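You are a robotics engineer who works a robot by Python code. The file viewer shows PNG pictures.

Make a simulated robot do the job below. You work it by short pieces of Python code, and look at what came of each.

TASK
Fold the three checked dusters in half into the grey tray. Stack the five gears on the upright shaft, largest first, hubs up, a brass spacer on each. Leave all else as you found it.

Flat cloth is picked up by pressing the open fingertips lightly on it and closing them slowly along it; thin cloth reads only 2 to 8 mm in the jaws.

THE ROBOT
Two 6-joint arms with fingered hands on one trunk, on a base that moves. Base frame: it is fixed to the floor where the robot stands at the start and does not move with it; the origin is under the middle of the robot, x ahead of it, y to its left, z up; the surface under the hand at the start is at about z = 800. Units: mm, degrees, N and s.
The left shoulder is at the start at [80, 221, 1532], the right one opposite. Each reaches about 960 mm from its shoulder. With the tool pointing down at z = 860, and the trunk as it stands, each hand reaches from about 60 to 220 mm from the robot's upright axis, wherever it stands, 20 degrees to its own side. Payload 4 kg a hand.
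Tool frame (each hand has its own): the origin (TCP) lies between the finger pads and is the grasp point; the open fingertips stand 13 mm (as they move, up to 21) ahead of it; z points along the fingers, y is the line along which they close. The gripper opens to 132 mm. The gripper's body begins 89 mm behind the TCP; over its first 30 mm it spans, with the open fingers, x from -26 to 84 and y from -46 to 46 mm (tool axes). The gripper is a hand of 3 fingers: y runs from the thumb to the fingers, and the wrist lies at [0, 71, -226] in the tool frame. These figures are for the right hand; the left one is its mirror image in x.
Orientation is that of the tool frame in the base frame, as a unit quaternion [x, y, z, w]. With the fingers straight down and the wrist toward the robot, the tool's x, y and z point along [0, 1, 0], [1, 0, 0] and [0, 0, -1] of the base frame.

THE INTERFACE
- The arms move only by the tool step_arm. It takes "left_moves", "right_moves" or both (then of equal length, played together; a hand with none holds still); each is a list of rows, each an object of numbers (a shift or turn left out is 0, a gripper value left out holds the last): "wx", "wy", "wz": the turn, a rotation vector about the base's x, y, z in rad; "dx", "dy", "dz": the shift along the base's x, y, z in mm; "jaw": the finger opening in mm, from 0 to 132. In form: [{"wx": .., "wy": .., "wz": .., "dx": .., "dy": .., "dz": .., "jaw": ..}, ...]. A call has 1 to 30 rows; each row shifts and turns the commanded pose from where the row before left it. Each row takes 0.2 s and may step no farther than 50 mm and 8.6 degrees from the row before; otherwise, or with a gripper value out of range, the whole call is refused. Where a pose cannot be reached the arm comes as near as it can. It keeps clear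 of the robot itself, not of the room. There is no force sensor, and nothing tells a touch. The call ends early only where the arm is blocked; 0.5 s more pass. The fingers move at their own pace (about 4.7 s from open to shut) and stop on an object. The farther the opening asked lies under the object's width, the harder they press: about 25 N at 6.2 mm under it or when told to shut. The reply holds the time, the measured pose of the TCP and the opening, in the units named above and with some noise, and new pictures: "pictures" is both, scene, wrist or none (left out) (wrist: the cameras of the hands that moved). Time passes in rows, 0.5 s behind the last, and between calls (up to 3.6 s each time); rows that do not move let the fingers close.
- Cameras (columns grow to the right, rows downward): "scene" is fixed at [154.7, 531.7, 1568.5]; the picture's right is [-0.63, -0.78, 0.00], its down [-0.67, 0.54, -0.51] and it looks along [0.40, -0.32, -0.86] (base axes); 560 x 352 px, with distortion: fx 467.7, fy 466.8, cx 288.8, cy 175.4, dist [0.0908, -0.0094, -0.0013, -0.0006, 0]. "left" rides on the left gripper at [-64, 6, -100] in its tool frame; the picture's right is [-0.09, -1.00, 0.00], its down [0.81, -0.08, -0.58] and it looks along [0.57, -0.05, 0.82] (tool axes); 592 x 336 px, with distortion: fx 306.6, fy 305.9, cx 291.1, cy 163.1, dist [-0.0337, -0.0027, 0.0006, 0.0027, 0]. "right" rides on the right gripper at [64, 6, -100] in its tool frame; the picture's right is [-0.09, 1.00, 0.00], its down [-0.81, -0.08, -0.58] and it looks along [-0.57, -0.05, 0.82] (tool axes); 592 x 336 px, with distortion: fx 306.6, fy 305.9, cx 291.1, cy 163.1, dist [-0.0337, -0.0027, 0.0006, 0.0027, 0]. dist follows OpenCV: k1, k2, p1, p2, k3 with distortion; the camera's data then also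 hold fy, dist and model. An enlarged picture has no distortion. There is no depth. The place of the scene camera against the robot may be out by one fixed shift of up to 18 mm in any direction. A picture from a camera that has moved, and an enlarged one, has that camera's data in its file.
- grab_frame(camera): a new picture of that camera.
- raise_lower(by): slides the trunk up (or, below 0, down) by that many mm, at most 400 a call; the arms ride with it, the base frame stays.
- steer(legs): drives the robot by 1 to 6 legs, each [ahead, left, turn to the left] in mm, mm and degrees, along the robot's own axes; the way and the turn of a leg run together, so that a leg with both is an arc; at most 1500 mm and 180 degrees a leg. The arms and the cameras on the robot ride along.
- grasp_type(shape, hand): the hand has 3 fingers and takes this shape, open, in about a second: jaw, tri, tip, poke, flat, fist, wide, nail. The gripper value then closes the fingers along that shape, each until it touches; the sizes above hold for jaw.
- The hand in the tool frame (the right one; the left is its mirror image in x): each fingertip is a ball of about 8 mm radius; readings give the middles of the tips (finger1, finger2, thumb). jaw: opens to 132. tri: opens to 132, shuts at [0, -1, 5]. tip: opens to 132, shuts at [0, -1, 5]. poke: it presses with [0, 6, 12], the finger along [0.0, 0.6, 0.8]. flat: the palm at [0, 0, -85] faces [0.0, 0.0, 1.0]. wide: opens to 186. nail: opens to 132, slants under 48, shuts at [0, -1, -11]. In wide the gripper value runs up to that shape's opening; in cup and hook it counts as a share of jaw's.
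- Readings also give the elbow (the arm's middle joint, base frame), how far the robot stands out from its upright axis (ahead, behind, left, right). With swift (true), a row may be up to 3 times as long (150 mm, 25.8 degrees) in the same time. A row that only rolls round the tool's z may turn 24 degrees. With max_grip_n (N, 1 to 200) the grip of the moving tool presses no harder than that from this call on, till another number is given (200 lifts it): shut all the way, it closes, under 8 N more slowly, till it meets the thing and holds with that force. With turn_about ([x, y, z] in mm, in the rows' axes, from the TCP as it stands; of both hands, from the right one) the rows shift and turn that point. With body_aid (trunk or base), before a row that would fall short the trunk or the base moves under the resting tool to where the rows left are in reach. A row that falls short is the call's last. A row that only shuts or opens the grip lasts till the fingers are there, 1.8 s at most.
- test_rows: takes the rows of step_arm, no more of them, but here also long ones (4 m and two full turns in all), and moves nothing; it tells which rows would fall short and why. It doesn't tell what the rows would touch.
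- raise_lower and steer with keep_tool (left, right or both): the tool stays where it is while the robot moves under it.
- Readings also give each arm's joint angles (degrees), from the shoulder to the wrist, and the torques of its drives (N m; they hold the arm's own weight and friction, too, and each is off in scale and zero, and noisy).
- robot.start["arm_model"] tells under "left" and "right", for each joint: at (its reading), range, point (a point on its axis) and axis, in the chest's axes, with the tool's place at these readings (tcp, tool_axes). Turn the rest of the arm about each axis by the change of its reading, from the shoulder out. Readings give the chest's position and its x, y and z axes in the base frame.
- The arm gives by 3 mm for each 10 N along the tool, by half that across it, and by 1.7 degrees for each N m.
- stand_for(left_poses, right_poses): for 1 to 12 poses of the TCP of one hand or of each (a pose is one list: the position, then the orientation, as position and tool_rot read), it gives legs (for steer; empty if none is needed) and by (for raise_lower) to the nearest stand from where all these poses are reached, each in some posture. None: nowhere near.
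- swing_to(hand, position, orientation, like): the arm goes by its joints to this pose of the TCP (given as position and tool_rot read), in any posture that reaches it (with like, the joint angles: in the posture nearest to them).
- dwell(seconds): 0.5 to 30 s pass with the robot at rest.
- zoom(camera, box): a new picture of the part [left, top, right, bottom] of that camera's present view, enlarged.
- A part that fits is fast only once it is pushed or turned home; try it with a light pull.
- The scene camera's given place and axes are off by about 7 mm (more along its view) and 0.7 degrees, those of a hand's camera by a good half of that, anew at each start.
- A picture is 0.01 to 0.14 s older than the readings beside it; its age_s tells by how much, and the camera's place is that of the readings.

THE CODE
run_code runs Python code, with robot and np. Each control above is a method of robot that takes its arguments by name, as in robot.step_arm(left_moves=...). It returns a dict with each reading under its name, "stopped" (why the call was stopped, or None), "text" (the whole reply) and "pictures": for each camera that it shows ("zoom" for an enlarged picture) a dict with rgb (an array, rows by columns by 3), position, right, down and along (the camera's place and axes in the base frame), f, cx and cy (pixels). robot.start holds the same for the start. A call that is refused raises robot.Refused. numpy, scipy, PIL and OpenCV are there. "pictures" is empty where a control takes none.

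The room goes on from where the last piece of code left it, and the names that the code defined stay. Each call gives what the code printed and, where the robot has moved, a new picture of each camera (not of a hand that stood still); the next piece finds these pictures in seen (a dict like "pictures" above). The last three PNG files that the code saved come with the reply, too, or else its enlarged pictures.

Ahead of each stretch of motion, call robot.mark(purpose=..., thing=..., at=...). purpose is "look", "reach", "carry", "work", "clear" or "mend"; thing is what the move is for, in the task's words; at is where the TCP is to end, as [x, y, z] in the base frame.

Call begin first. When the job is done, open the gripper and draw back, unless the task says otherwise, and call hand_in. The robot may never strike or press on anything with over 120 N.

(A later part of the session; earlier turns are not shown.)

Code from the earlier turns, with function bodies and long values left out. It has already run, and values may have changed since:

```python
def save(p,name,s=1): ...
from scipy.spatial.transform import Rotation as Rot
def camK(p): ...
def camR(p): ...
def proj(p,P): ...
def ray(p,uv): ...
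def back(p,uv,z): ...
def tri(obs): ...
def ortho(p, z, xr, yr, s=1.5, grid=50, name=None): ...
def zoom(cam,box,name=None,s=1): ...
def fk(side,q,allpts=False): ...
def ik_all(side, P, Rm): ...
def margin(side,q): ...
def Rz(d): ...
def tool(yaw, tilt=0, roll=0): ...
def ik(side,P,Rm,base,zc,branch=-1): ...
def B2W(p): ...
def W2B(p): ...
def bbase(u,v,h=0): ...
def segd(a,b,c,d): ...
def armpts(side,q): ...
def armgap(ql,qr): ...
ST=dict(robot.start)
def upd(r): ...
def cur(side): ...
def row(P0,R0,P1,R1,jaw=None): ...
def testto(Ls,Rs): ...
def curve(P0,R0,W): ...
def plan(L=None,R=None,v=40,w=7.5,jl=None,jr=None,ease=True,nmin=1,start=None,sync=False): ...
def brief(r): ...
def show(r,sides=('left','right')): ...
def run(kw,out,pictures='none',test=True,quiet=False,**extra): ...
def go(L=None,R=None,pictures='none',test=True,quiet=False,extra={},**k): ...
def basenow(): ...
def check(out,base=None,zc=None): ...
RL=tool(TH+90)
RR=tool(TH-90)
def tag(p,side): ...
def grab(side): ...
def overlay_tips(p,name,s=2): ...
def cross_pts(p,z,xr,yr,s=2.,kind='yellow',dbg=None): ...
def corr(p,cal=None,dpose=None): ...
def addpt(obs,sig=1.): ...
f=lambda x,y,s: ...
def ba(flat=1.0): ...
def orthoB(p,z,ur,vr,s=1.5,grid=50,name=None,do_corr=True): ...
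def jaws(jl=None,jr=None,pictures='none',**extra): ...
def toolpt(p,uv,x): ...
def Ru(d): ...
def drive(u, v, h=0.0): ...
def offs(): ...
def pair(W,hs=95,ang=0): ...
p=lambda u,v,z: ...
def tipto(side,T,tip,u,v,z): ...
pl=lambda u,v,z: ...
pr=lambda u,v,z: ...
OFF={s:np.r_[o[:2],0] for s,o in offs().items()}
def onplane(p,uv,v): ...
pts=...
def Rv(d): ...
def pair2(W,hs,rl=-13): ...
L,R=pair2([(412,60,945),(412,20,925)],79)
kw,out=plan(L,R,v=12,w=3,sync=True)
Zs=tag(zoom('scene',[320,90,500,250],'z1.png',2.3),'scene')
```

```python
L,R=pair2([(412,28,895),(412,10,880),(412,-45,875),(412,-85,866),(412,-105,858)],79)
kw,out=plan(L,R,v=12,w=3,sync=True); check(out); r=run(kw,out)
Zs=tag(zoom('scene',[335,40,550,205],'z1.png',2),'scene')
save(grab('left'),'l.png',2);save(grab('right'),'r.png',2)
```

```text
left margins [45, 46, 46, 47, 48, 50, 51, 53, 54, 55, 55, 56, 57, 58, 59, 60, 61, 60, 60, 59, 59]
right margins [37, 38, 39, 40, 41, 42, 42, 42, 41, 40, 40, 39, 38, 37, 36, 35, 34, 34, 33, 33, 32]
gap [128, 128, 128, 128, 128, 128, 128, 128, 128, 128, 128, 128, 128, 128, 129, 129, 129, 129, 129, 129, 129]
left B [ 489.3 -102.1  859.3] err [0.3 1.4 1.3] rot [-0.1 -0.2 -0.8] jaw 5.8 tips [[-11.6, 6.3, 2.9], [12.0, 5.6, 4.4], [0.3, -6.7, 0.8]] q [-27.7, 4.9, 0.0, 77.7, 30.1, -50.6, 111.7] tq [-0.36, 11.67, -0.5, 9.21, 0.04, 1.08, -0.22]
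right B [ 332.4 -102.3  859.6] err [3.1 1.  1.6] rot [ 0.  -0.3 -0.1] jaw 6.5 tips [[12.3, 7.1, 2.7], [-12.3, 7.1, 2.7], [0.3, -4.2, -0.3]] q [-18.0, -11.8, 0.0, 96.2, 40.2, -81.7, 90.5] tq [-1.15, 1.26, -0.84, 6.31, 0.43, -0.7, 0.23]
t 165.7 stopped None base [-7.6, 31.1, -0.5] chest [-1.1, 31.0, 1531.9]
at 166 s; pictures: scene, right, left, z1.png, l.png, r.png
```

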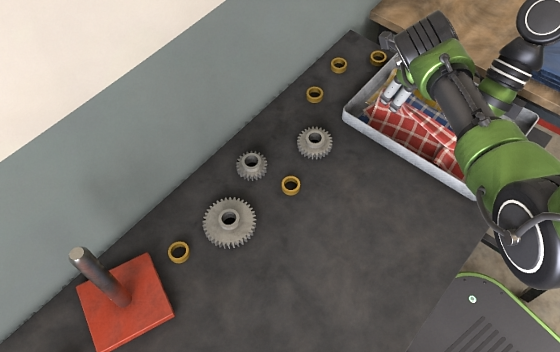

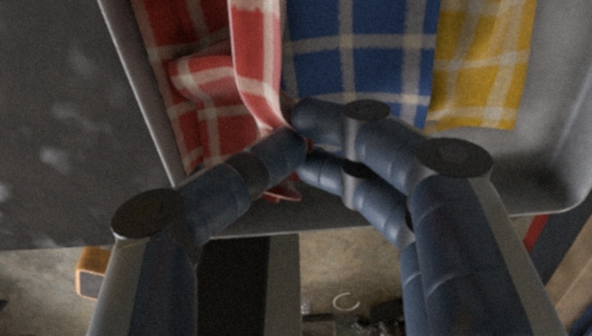

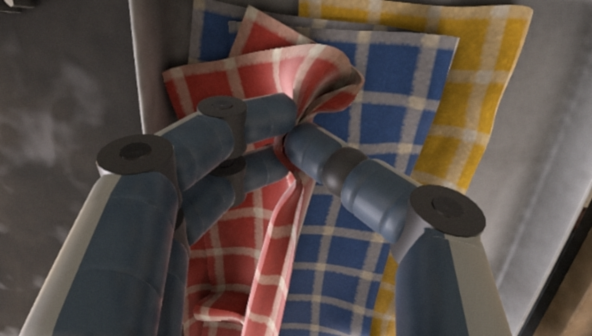

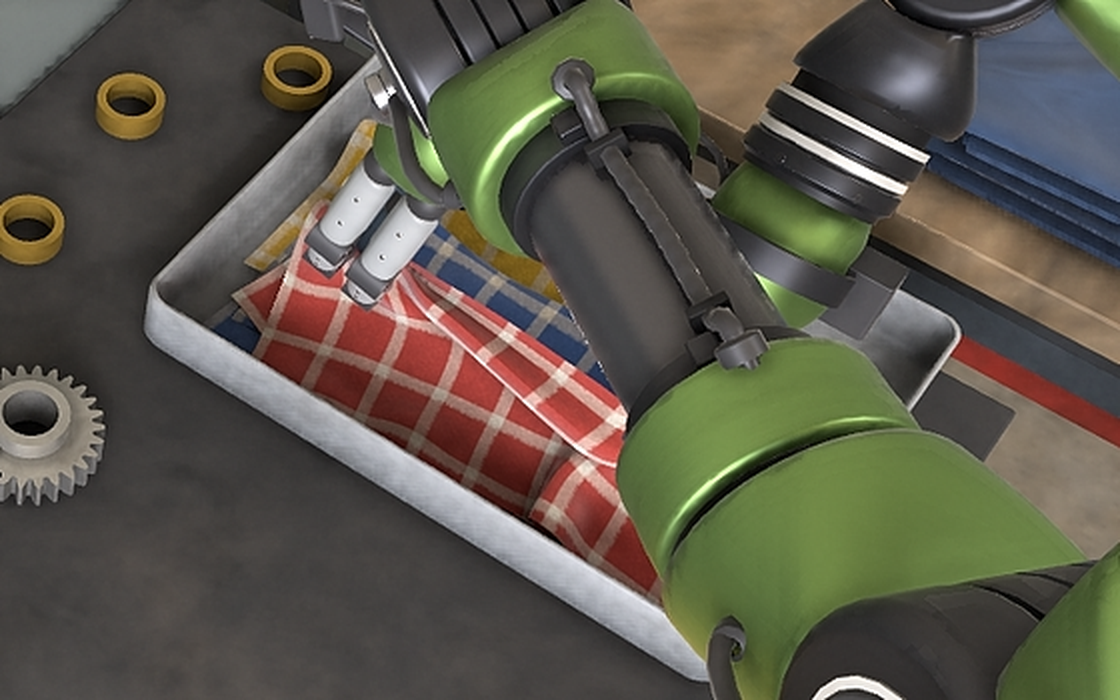

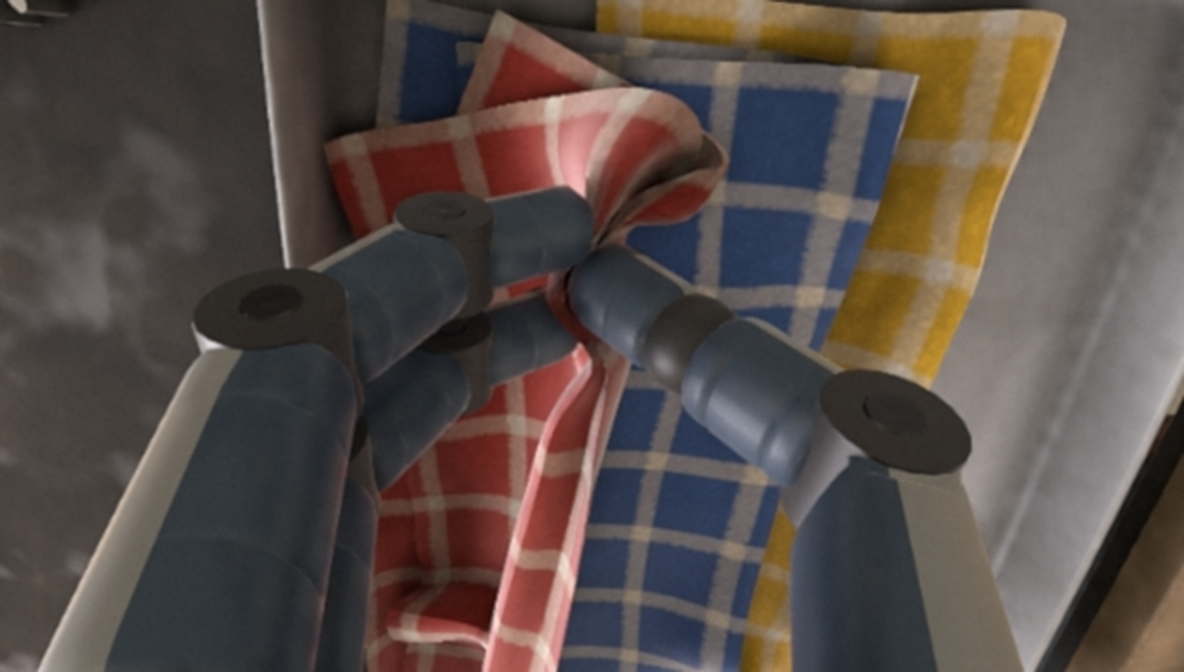

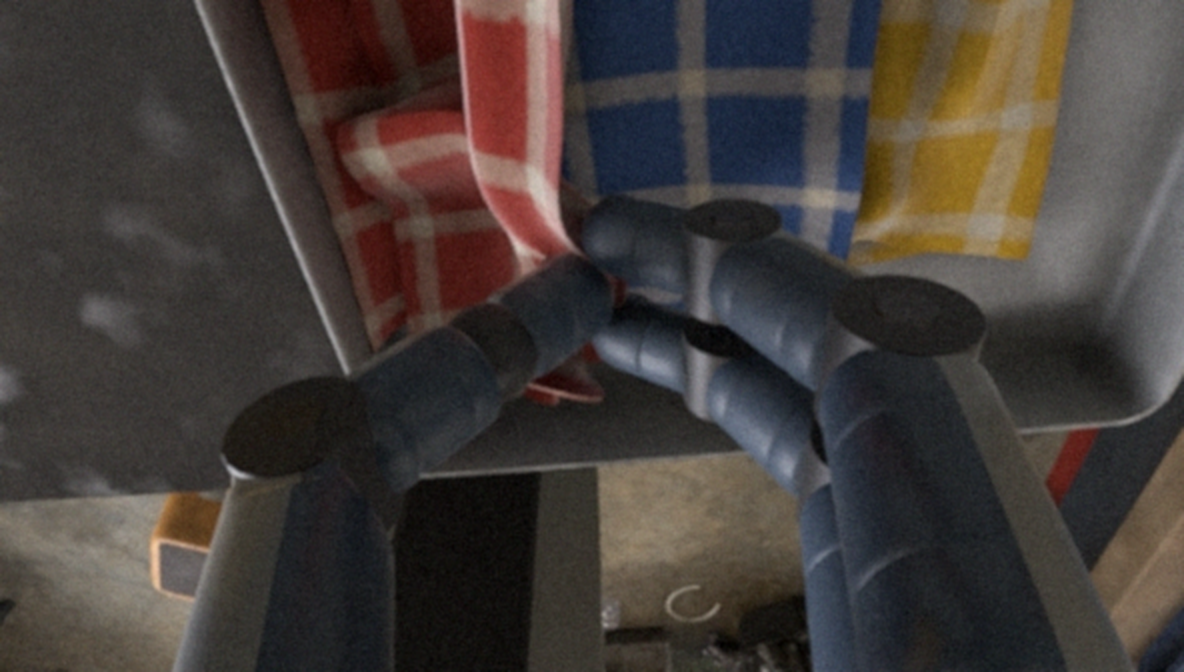

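```python
L,R=pair2([(412,-128,841),(412,-145,836),(412,-160,835)],79)
r=go(L,R,v=8,sync=True)
save(np.vstack([grab('left')['rgb'],grab('right')['rgb']]),'l0.png',1.5)
robot.mark(purpose='clear',thing='red checked duster',at=[float(x) for x in B2W([492,-150,905])])
r=jaws([30],[30])
print(ST['left_grip_width'],ST['right_grip_width'])
if min(ST['left_grip_width'],ST['right_grip_width'])>20:
    L,R=pair2([(412,-172,838),(412,-195,850),(412,-190,880),(412,-140,905)],82)
    r=go(L,R,v=14,sync=True,jl=lambda t:30 if t<.6 else 58,jr=lambda t:30 if t<.6 else 58)
Lc=grab('left');Rc=grab('right');Zs=tag(zoom('scene',[335,40,550,205],'z1.png',2),'scene')
a=orthoB(Lc,815,(240,580),(-280,-20),2);b=orthoB(Rc,815,(240,580),(-280,-20),2);c=orthoB(Zs,815,(240,580),(-280,-20),2); save(np.hstack([a,b,c]),'o.png')
```

```text
left B [ 489.6 -157.8  836.7] err [0.7 0.8 1.7] rot [-0.1 -0.2 -0.8] jaw 5.8 tips [[-11.6, 6.3, 2.9], [12.0, 5.6, 4.4], [0.3, -6.7, 0.8]] q [-33.2, 12.5, 0.0, 64.0, 29.6, -42.5, 114.0] tq [0.05, 14.01, -0.47, 8.64, 0.01, 1.17, -0.27]
right B [ 332.8 -157.3  835.9] err [3.4 1.  0.9] rot [ 0.  -0.5 -0.1] jaw 6.5 tips [[12.3, 7.1, 2.7], [-12.3, 7.1, 2.7], [0.3, -4.2, -0.3]] q [-7.3, -11.0, 0.0, 91.4, 39.9, -85.4, 79.8] tq [-0.58, 1.4, -0.62, 5.6, 0.28, -0.89, 0.14]
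t 168.3 stopped None base [-7.6, 31.1, -0.5] chest [-0.9, 30.7, 1531.9]
left B [ 490.3 -157.4  836.6] err [1.3 1.3 1.6] rot [-0.1 -0.3 -0.8] jaw 30.3 tips [[-11.6, 23.4, 4.4], [12.3, 23.1, 5.4], [0.0, -23.5, 3.3]] q [-33.2, 12.5, 0.0, 63.9, 29.6, -42.5, 114.0] tq [-0.26, 11.94, -0.49, 8.16, 0.38, 0.48, 0.01]
right B [ 332.6 -156.8  836. ] err [3.1 1.5 1. ] rot [-0.1 -0.4 -0. ] jaw 32.0 tips [[12.8, 23.3, 5.1], [-11.9, 23.0, 5.3], [0.1, -24.4, 4.0]] q [-7.5, -10.9, 0.0, 91.4, 39.9, -85.5, 80.0] tq [-1.06, 3.11, -0.46, 6.52, 0.34, -0.02, 0.0]
t 170.0 stopped None base [-7.6, 31.1, -0.5] chest [-0.9, 30.7, 1531.9]
30.3 32.0
left B [ 493.5 -137.6  906.5] err [1.6 1.1 1.5] rot [-0.1 -0.3 -0.8] jaw 57.5 tips [[-11.6, 37.5, 4.9], [12.3, 36.0, 5.1], [-0.6, -37.8, 4.1]] q [-31.0, 7.8, 0.0, 82.1, 25.6, -55.4, 119.6] tq [-0.29, 10.55, -0.46, 8.85, 0.38, 0.42, -0.03]
right B [ 329.5 -136.8  906.3] err [3.1 1.5 1.3] rot [-0.2 -0.3 -0. ] jaw 57.8 tips [[11.7, 37.5, 5.5], [-12.6, 37.3, 4.7], [0.2, -38.4, 4.0]] q [-11.4, -13.4, 0.0, 105.5, 39.8, -91.9, 90.4] tq [-0.74, 2.43, -0.48, 7.26, 0.47, 0.09, -0.1]
t 173.0 stopped None base [-7.6, 31.1, -0.5] chest [-1.1, 30.9, 1531.9]
at 173 s; pictures: scene, right, left, l0.png, z1.png, o.png
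```

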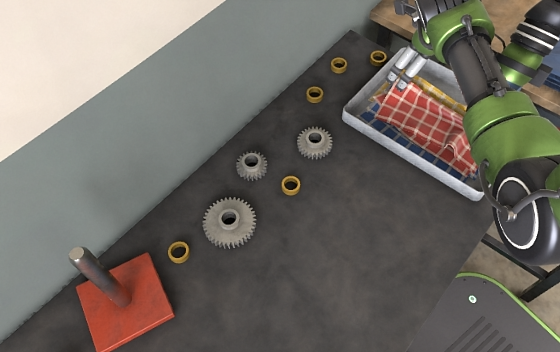

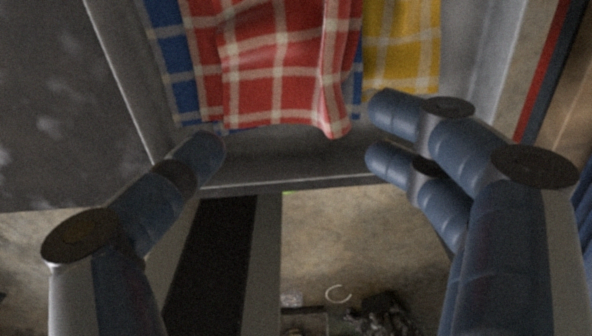

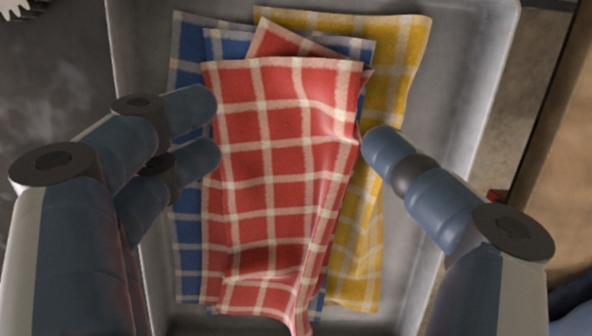

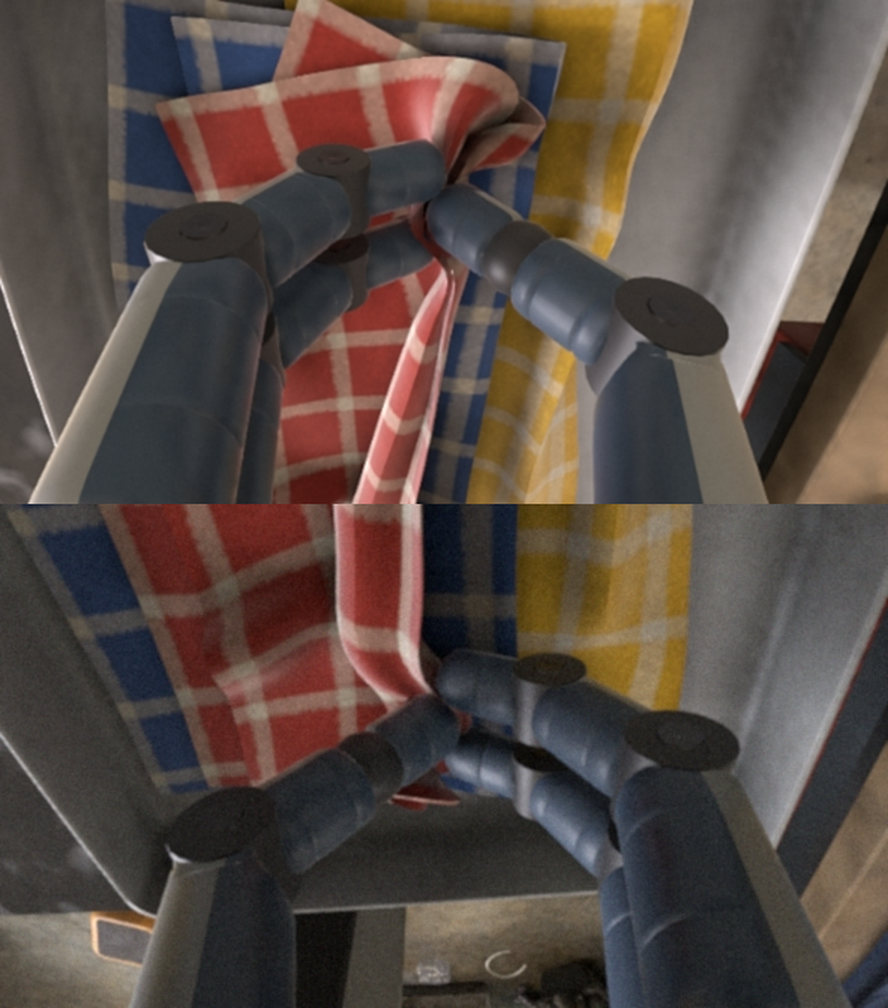

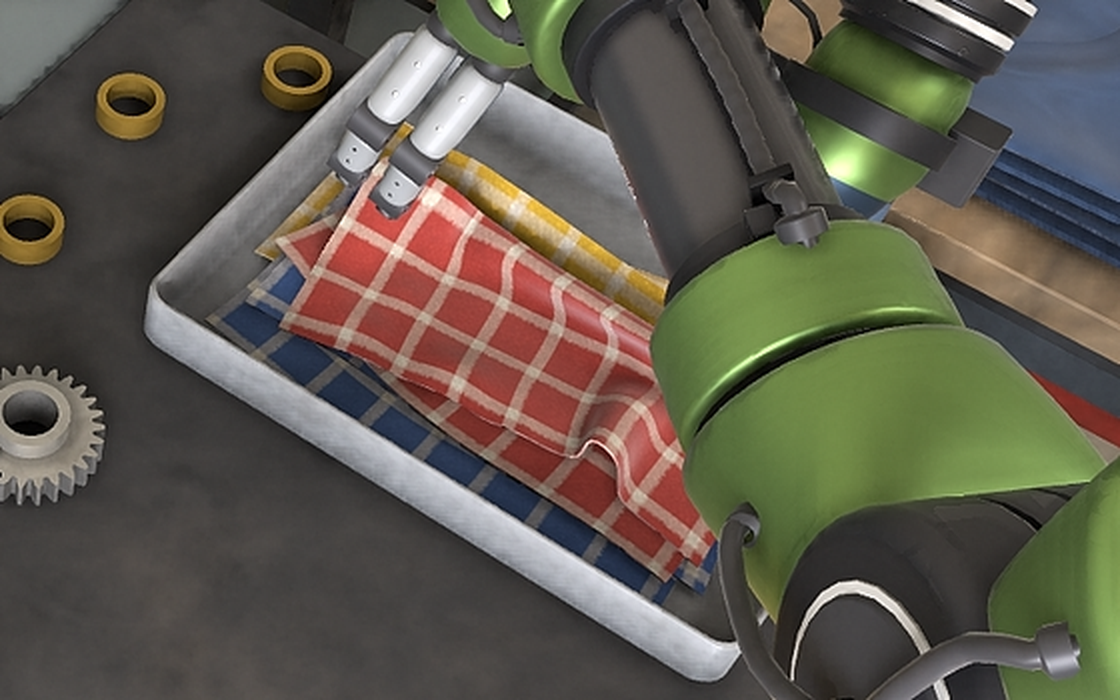

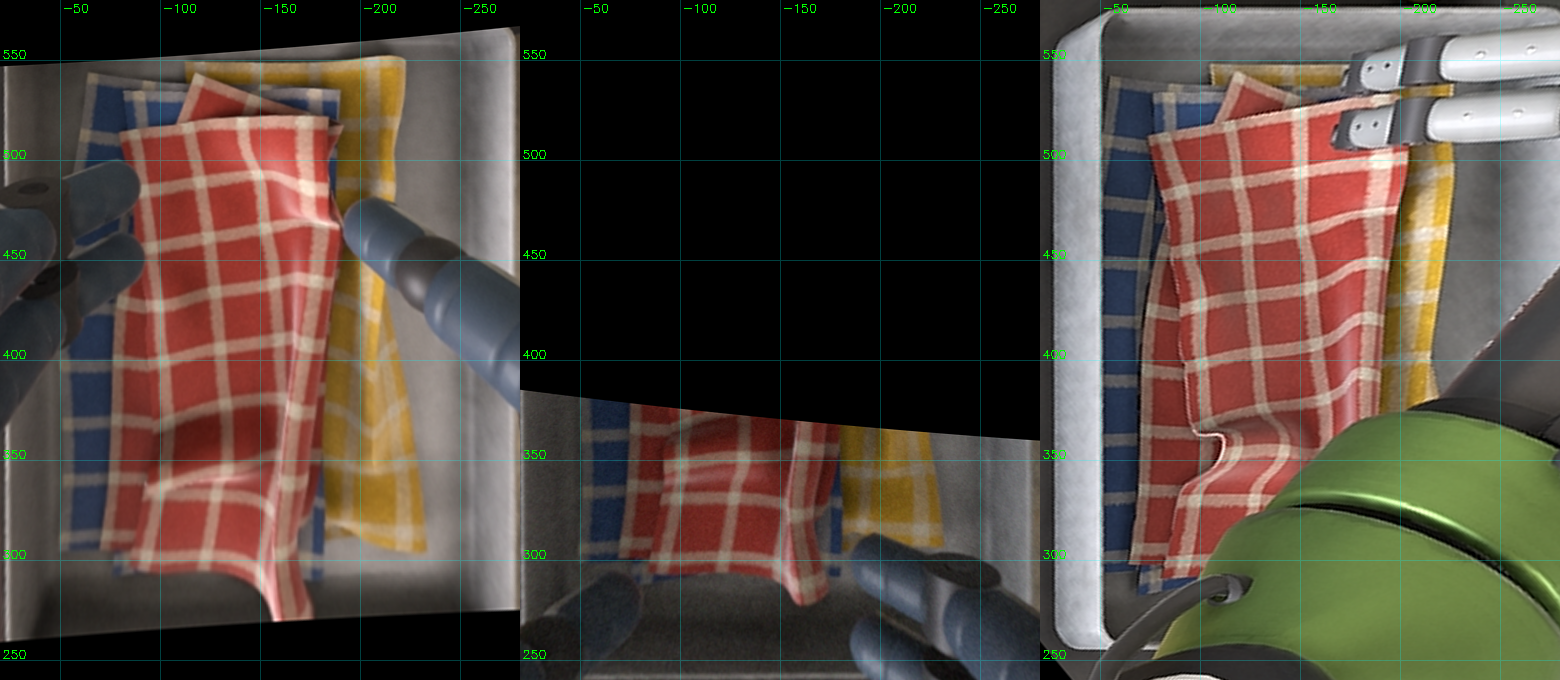

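```python
Za=tag(zoom('left',[170,0,450,170],'l.png',2),'left'); Zb=tag(zoom('left',[170,170,450,336],'r.png',2),'left'); Zc=tag(zoom('right',[150,0,400,150],'z1.png',2),'right')
```

```text
at 173 s; pictures: l.png, r.png, z1.png
```

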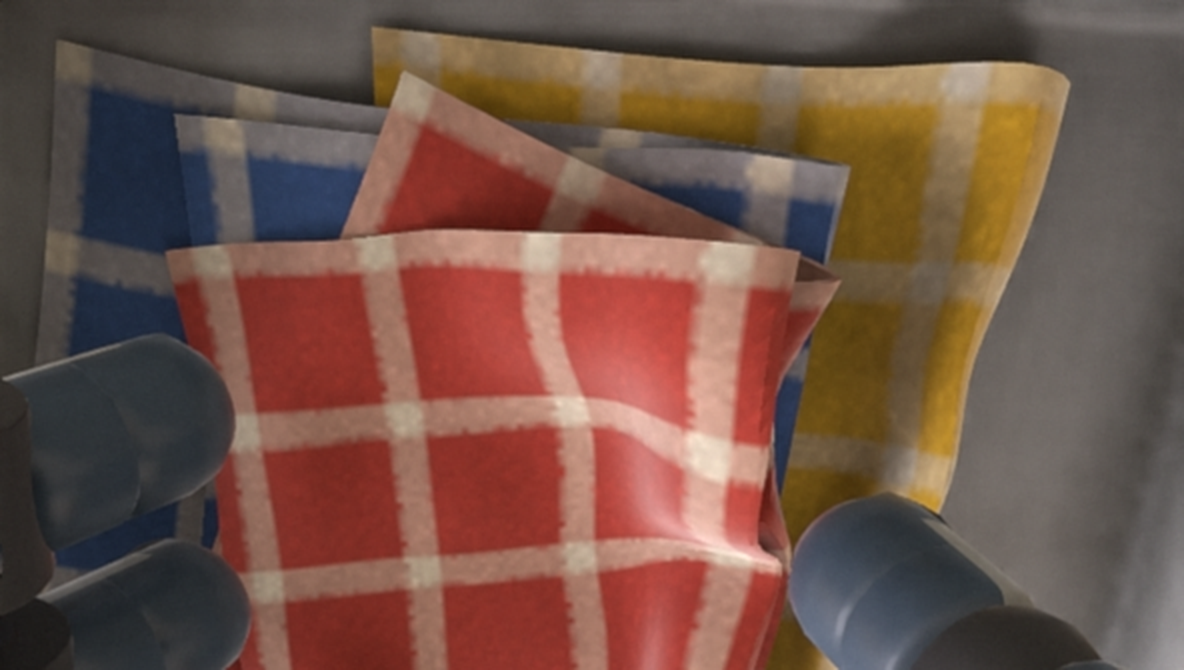

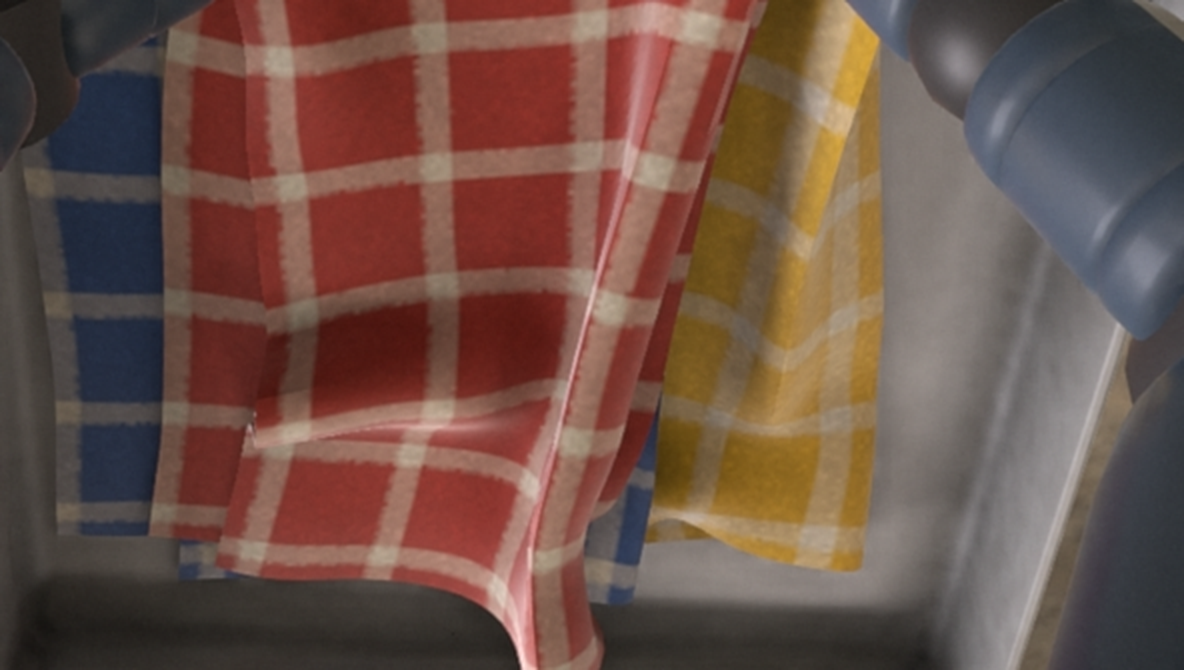

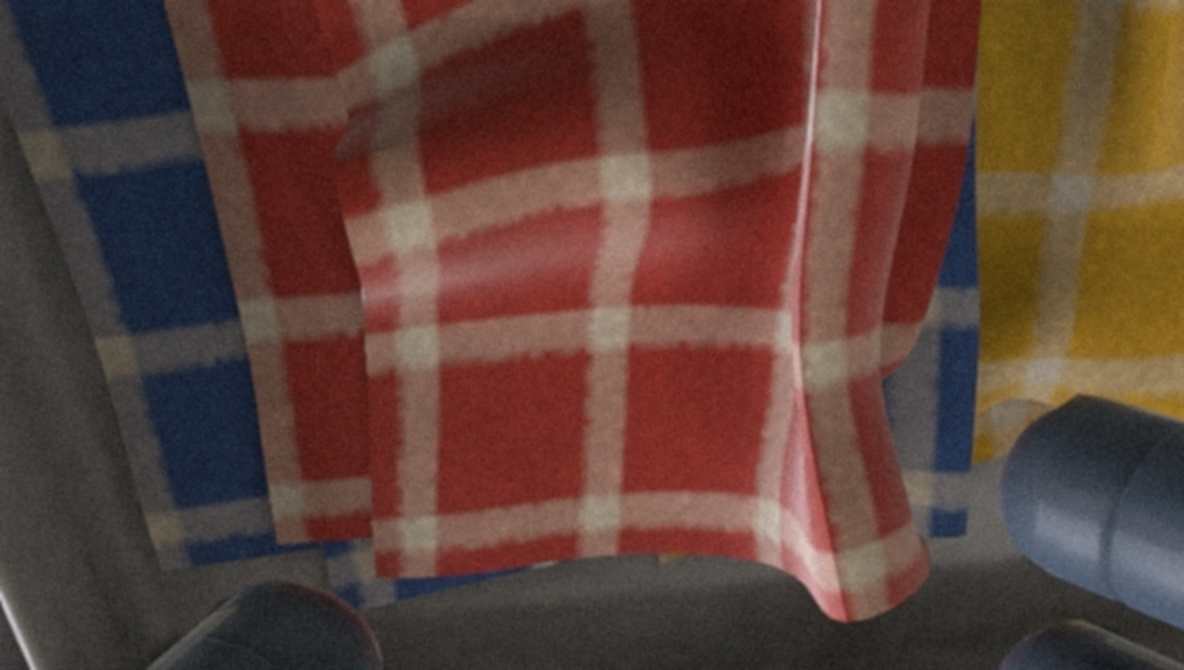

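```python
Zd=tag(zoom('scene',[365,65,475,150],'z1.png',2.4),'scene')
C=lambda p:corr(p)
for a,b in [((580,440),(842,118)),((558,555),(826,362)),((550,665),(860,572)),((530,485),(785,330)),((497,590),(765,515)),((408,455),(610,328)),((383,560),(600,513)),((250,555),(417,533)),((438,412),(625,178))]:
    X,e=tri([(C(Zb),f(*a,2)),(C(Zc),f(*b,2))]); print(a,W2B(X),e)
```

```text
(580, 440) [ 360.8 -160.3  838.4] [array([-2.7, -0.2]), array([ 4.4, -0.7])]
(558, 555) [ 331.6 -158.   839.5] [array([-3.9, -0.2]), array([ 6.1, -0.8])]
(550, 665) [ 300.  -160.5  839.4] [array([-0.3, -0. ]), array([ 0.5, -0. ])]
(530, 485) [ 329.6 -153.5  819.4] [array([-2.3, -0.1]), array([ 3.5, -0.5])]
(497, 590) [ 302.6 -148.5  823.6] [array([-1.5, -0. ]), array([ 2.1, -0.3])]
(408, 455) [ 330.2 -127.2  813.1] [array([-0.5,  0. ]), array([ 0.8, -0.2])]
(383, 560) [ 302.1 -122.6  816.4] [array([-1.2,  0.1]), array([ 1.7, -0.4])]
(250, 555) [301.2 -92.6 815.9] [array([-0.7,  0.2]), array([ 0.9, -0.3])]
(438, 412) [ 353.7 -132.8  825.1] [array([-1.6,  0.1]), array([ 2.5, -0.5])]
at 173 s; pictures: z1.png
```

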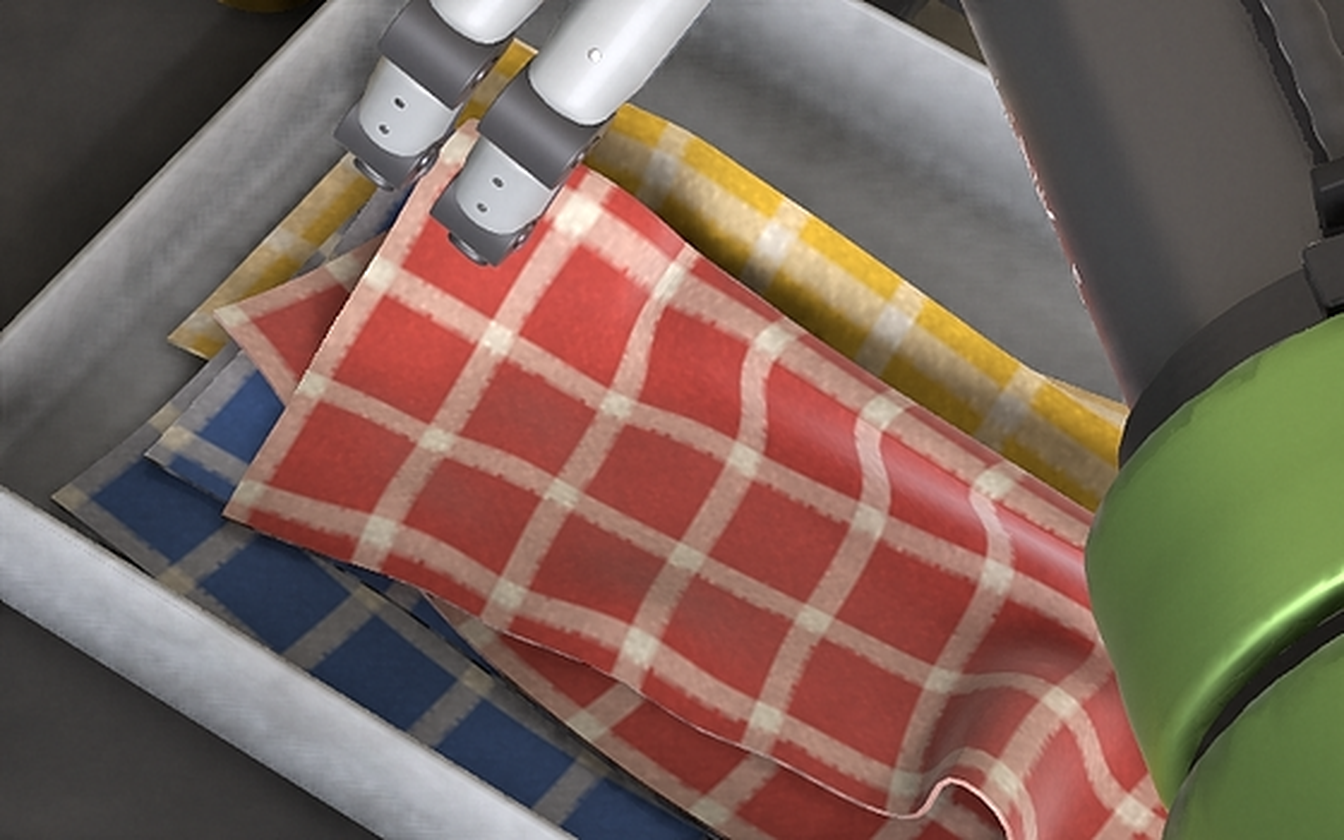

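```python
for n,V,a,b in [('3.3 r8',Za,(727,263),(457,147)),('3.3 r7',Za,(707,455),(578,212)),('3.3 r6',Za,(728,558),(672,280)),('3.3 r5',Zb,(695,25),(772,342)),('3.3 r4',Zb,(652,173),(882,412)),('3.3 r3',Zb,(610,308),(988,487)),
   ('2.3 r8',Za,(540,253),(378,272)),('2.3 r7',Za,(570,410),(497,340)),('2.3 r6',Za,(580,558),(617,403)),('2.3 r5',Zb,(590,25),(743,462)),('1.3 r7',Za,(405,418),(435,440)),('corner',Za,(168,252),(223,516)),('botcorner',Za,(405,72),(214,310)),('bluecorner',Za,(175,115),(146,457)),('yel',Za,(372,28),(168,341))]:
    X,e=tri([(C(V),f(*a,2)),(C(Zd),f(*b,2.4))]); print(n,W2B(X),e)
print(W2B(back(C(Za),[f(838,280,2),f(798,253,2),f(790,565,2),f(765,400,2),f(848,167,2)],826)))
```

```text
3.3 r8 [ 520.7 -167.4  840.7] [array([-0.3, -0.7]), array([0.4, 0. ])]
3.3 r7 [ 491.8 -168.7  839.8] [array([0.2, 0.3]), array([-0.3,  0. ])]
3.3 r6 [ 470.8 -177.6  825.9] [array([0.4, 0.6]), array([-0.5,  0.1])]
3.3 r5 [ 445.3 -174.5  827.8] [array([0.7, 0.8]), array([-0.7,  0.3])]
3.3 r4 [ 417.1 -169.7  831.4] [array([0.3, 0.3]), array([-0.3,  0.1])]
3.3 r3 [ 389.7 -164.2  834.5] [array([-0.8, -1. ]), array([ 0.9, -0.5])]
2.3 r8 [ 519.3 -140.5  825.8] [array([-0.6, -1.6]), array([1. , 0.1])]
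2.3 r7 [ 492.9 -148.3  816.7] [array([-0.2, -0.3]), array([ 0.2, -0. ])]
2.3 r6 [ 465.2 -152.9  813.1] [array([-0.2, -0.3]), array([ 0.3, -0. ])]
2.3 r5 [ 436.9 -157.6  811.2] [array([-0.1, -0.2]), array([ 0.2, -0. ])]
1.3 r7 [ 489.  -119.7  813.5] [array([-0.3, -0.7]), array([0.5, 0. ])]
corner [513.3 -78.1 808.7] [array([-0.3, -0.8]), array([0.5, 0.1])]
botcorner [ 543.8 -117.7  815.8] [array([-0.5, -1.6]), array([0.9, 0.3])]
bluecorner [534.7 -80.3 809.3] [array([-0.1, -0.4]), array([0.2, 0.1])]
yel [ 550.1 -111.5  806.6] [array([-0.2, -0.9]), array([0.5, 0.2])]
[[ 518.3 -188.3  826. ]
 [ 521.9 -181.2  826. ]
 [ 470.5 -188.4  826. ]
 [ 498.6 -179.6  826. ]
 [ 534.9 -186.8  826. ]]
at 173 s; pictures: none, as the robot has not moved
```

```python
OFF={s:np.r_[o[:2],0] for s,o in offs().items()}; OFF['left'][2]=1.5; OFF['right'][2]=1.1
pl=lambda u,v,z:B2W([u,v,z])-OFF['left']
pr=lambda u,v,z:B2W([u,v,z])-OFF['right']
RLc=Rz(0.8)@RL
robot.mark(purpose='mend',thing='red checked duster',at=[float(x) for x in B2W([498,-171,839])])
kw,out=plan([(pl(498,-171,868),RLc),(pl(498,-171,838.5),RLc)],[(pr(327,-162,868),RR),(pr(327,-162,837.5),RR)],v=10,w=3,jl=36,jr=36,sync=True); check(out); r=run(kw,out)
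save(np.vstack([grab('left')['rgb'],grab('right')['rgb']]),'l0.png',1.5)
r=jaws([0],[0])
save(grab('left'),'l.png',2);save(grab('right'),'r.png',2)
```

```text
left margins [51, 51, 51, 51, 51, 52, 53, 54, 53, 51, 48, 47, 46]
right margins [22, 22, 22, 22, 22, 23, 23, 24, 25, 26, 27, 28, 28]
gap [134, 136, 140, 147, 154, 160, 166, 171, 172, 172, 172, 172, 172]
left B [ 498.2 -170.8  839. ] err [1.8 1.3 2. ] rot [ 0.2 -0.3 -0.8] jaw 36.4 tips [[-12.3, 26.6, 4.9], [12.2, 25.6, 4.7], [-0.5, -26.9, 3.4]] q [-29.6, 22.0, 0.0, 51.6, 37.8, -50.8, 113.3] tq [-0.99, 14.86, -0.32, 7.78, 0.56, 0.3, 0.02]
right B [ 327.1 -161.9  837.3] err [3.2 1.7 0.9] rot [-0.1 -0.2 -0. ] jaw 35.4 tips [[11.7, 25.7, 4.9], [-11.7, 25.8, 5.0], [0.2, -25.8, 4.1]] q [-6.4, -11.8, 0.0, 92.4, 39.7, -86.3, 79.3] tq [-0.63, 3.06, -0.65, 6.22, 0.38, -0.03, -0.07]
t 175.8 stopped None base [-7.6, 31.1, -0.5] chest [-0.6, 30.4, 1531.9]
left B [ 498.2 -170.8  839. ] err [1.8 1.3 2. ] rot [ 0.  -0.3 -0.7] jaw 0.0 tips [[-11.5, 11.1, 4.7], [12.6, 10.1, 5.9], [-0.3, -5.5, 5.2]] q [-29.6, 22.0, 0.0, 51.6, 37.8, -50.8, 113.3] tq [-0.93, 14.86, -0.2, 7.97, 0.49, 0.24, 0.06]
right B [ 327.2 -161.8  837.4] err [3.3 1.8 1. ] rot [-0.1 -0.2 -0. ] jaw 0.0 tips [[12.2, 4.1, 6.6], [-12.3, 6.3, 6.3], [0.0, -8.8, 5.1]] q [-6.4, -11.8, 0.0, 92.4, 39.7, -86.3, 79.3] tq [-0.75, 3.09, -0.6, 6.68, 0.35, -0.11, -0.06]
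t 177.5 stopped None base [-7.6, 31.1, -0.5] chest [-0.6, 30.5, 1531.9]
at 178 s; pictures: scene, right, left, l0.png, l.png, r.png
```

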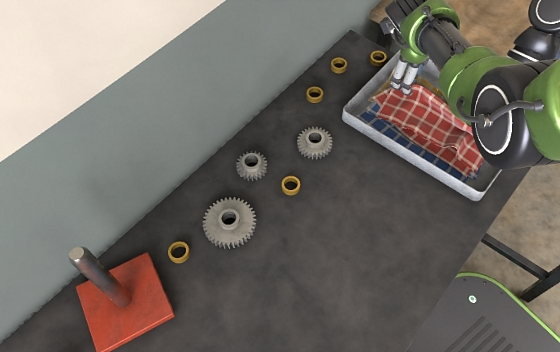

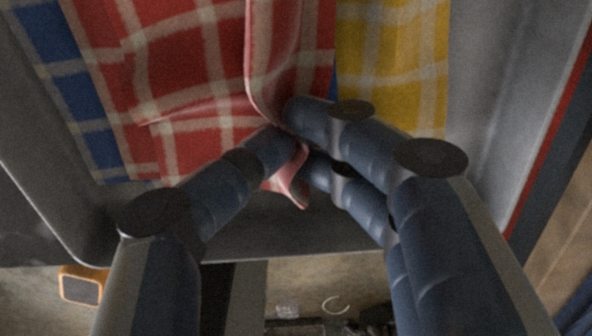

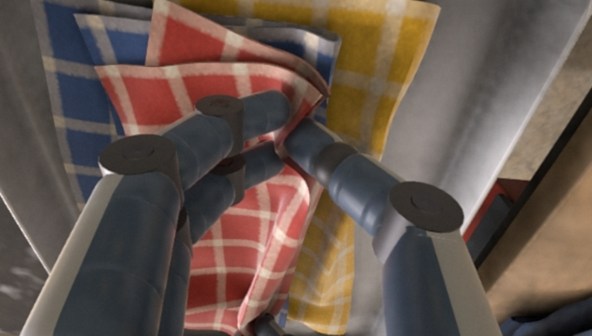

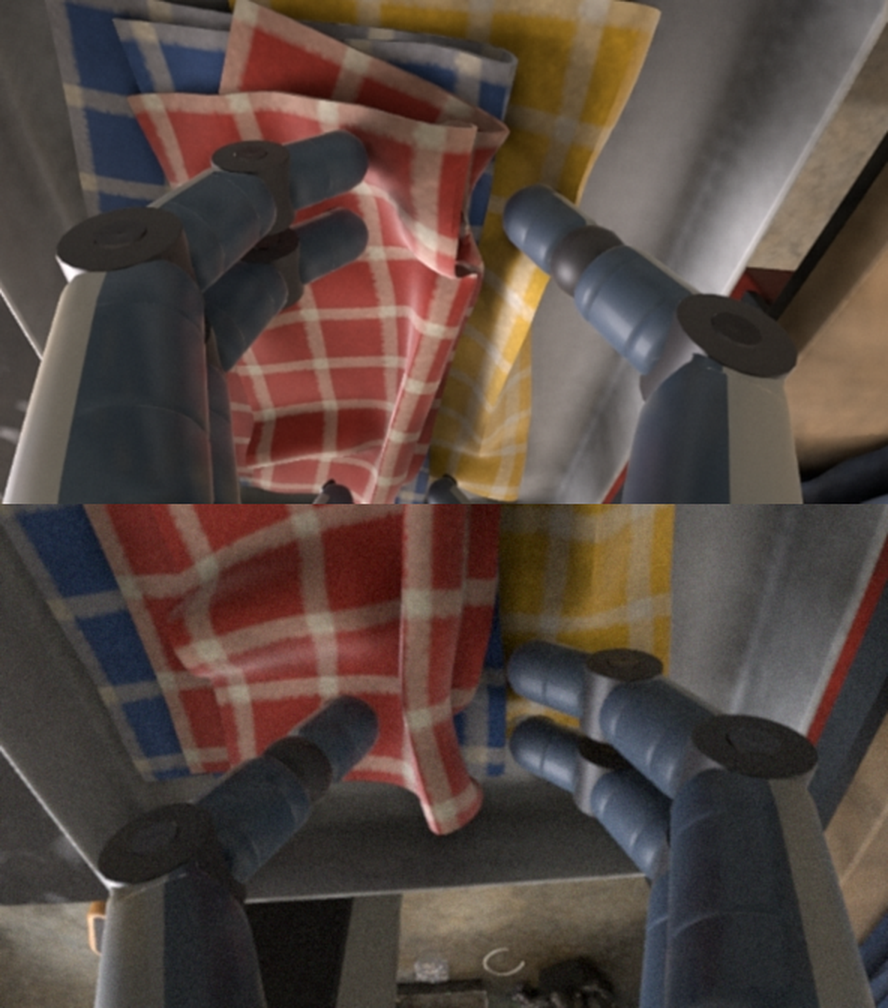

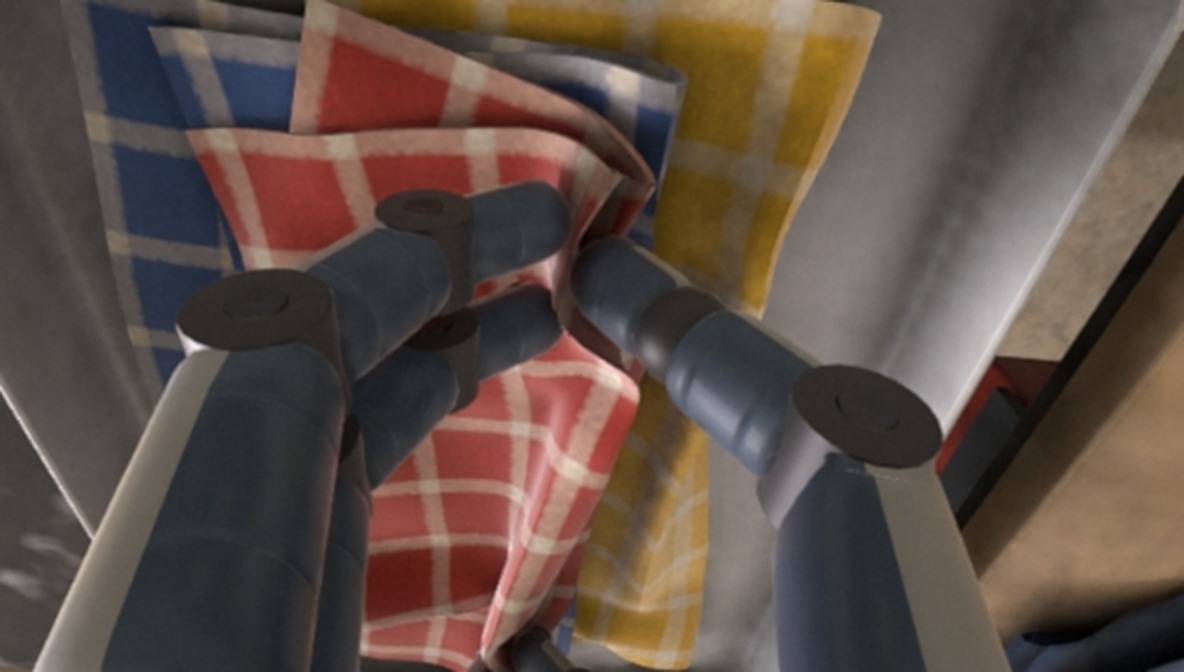

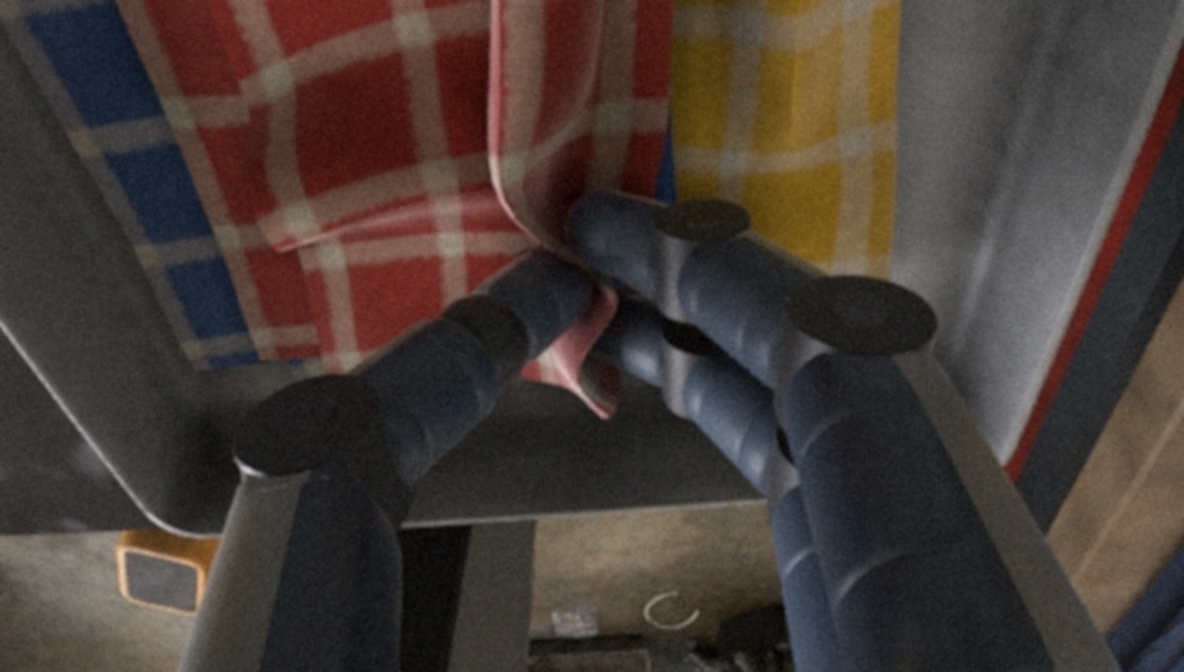

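```python
r=go([(pl(499,-160,880),RLc)],[(pr(326,-157,880),RR)],v=8)
save(grab('left'),'l.png',2);save(grab('right'),'r.png',2); Zs=tag(zoom('scene',[335,40,550,205],'z1.png',2),'scene')
```

```text
left B [ 498.8 -159.7  880. ] err [1.3 1.4 1.5] rot [ 0.  -0.3 -0.7] jaw 0.0 tips [[-12.3, 4.5, 5.9], [12.1, 5.1, 5.8], [-0.3, -5.5, 5.2]] q [-28.6, 17.9, 0.0, 64.9, 34.3, -58.8, 119.0] tq [-0.75, 13.38, -0.37, 8.81, 0.44, 0.28, 0.08]
right B [ 325.7 -157.   879.5] err [2.8 1.5 0.6] rot [-0.1 -0.2 -0. ] jaw 0.0 tips [[11.5, 2.9, 6.2], [-11.9, 4.3, 5.2], [0.3, -6.4, 3.8]] q [-7.4, -13.4, 0.0, 101.0, 39.7, -91.0, 84.5] tq [-1.08, 2.89, -0.46, 7.17, 0.39, -0.2, -0.02]
t 180.1 stopped None base [-7.6, 31.1, -0.5] chest [-0.8, 30.6, 1531.9]
at 180 s; pictures: scene, right, left, l.png, r.png, z1.png
```

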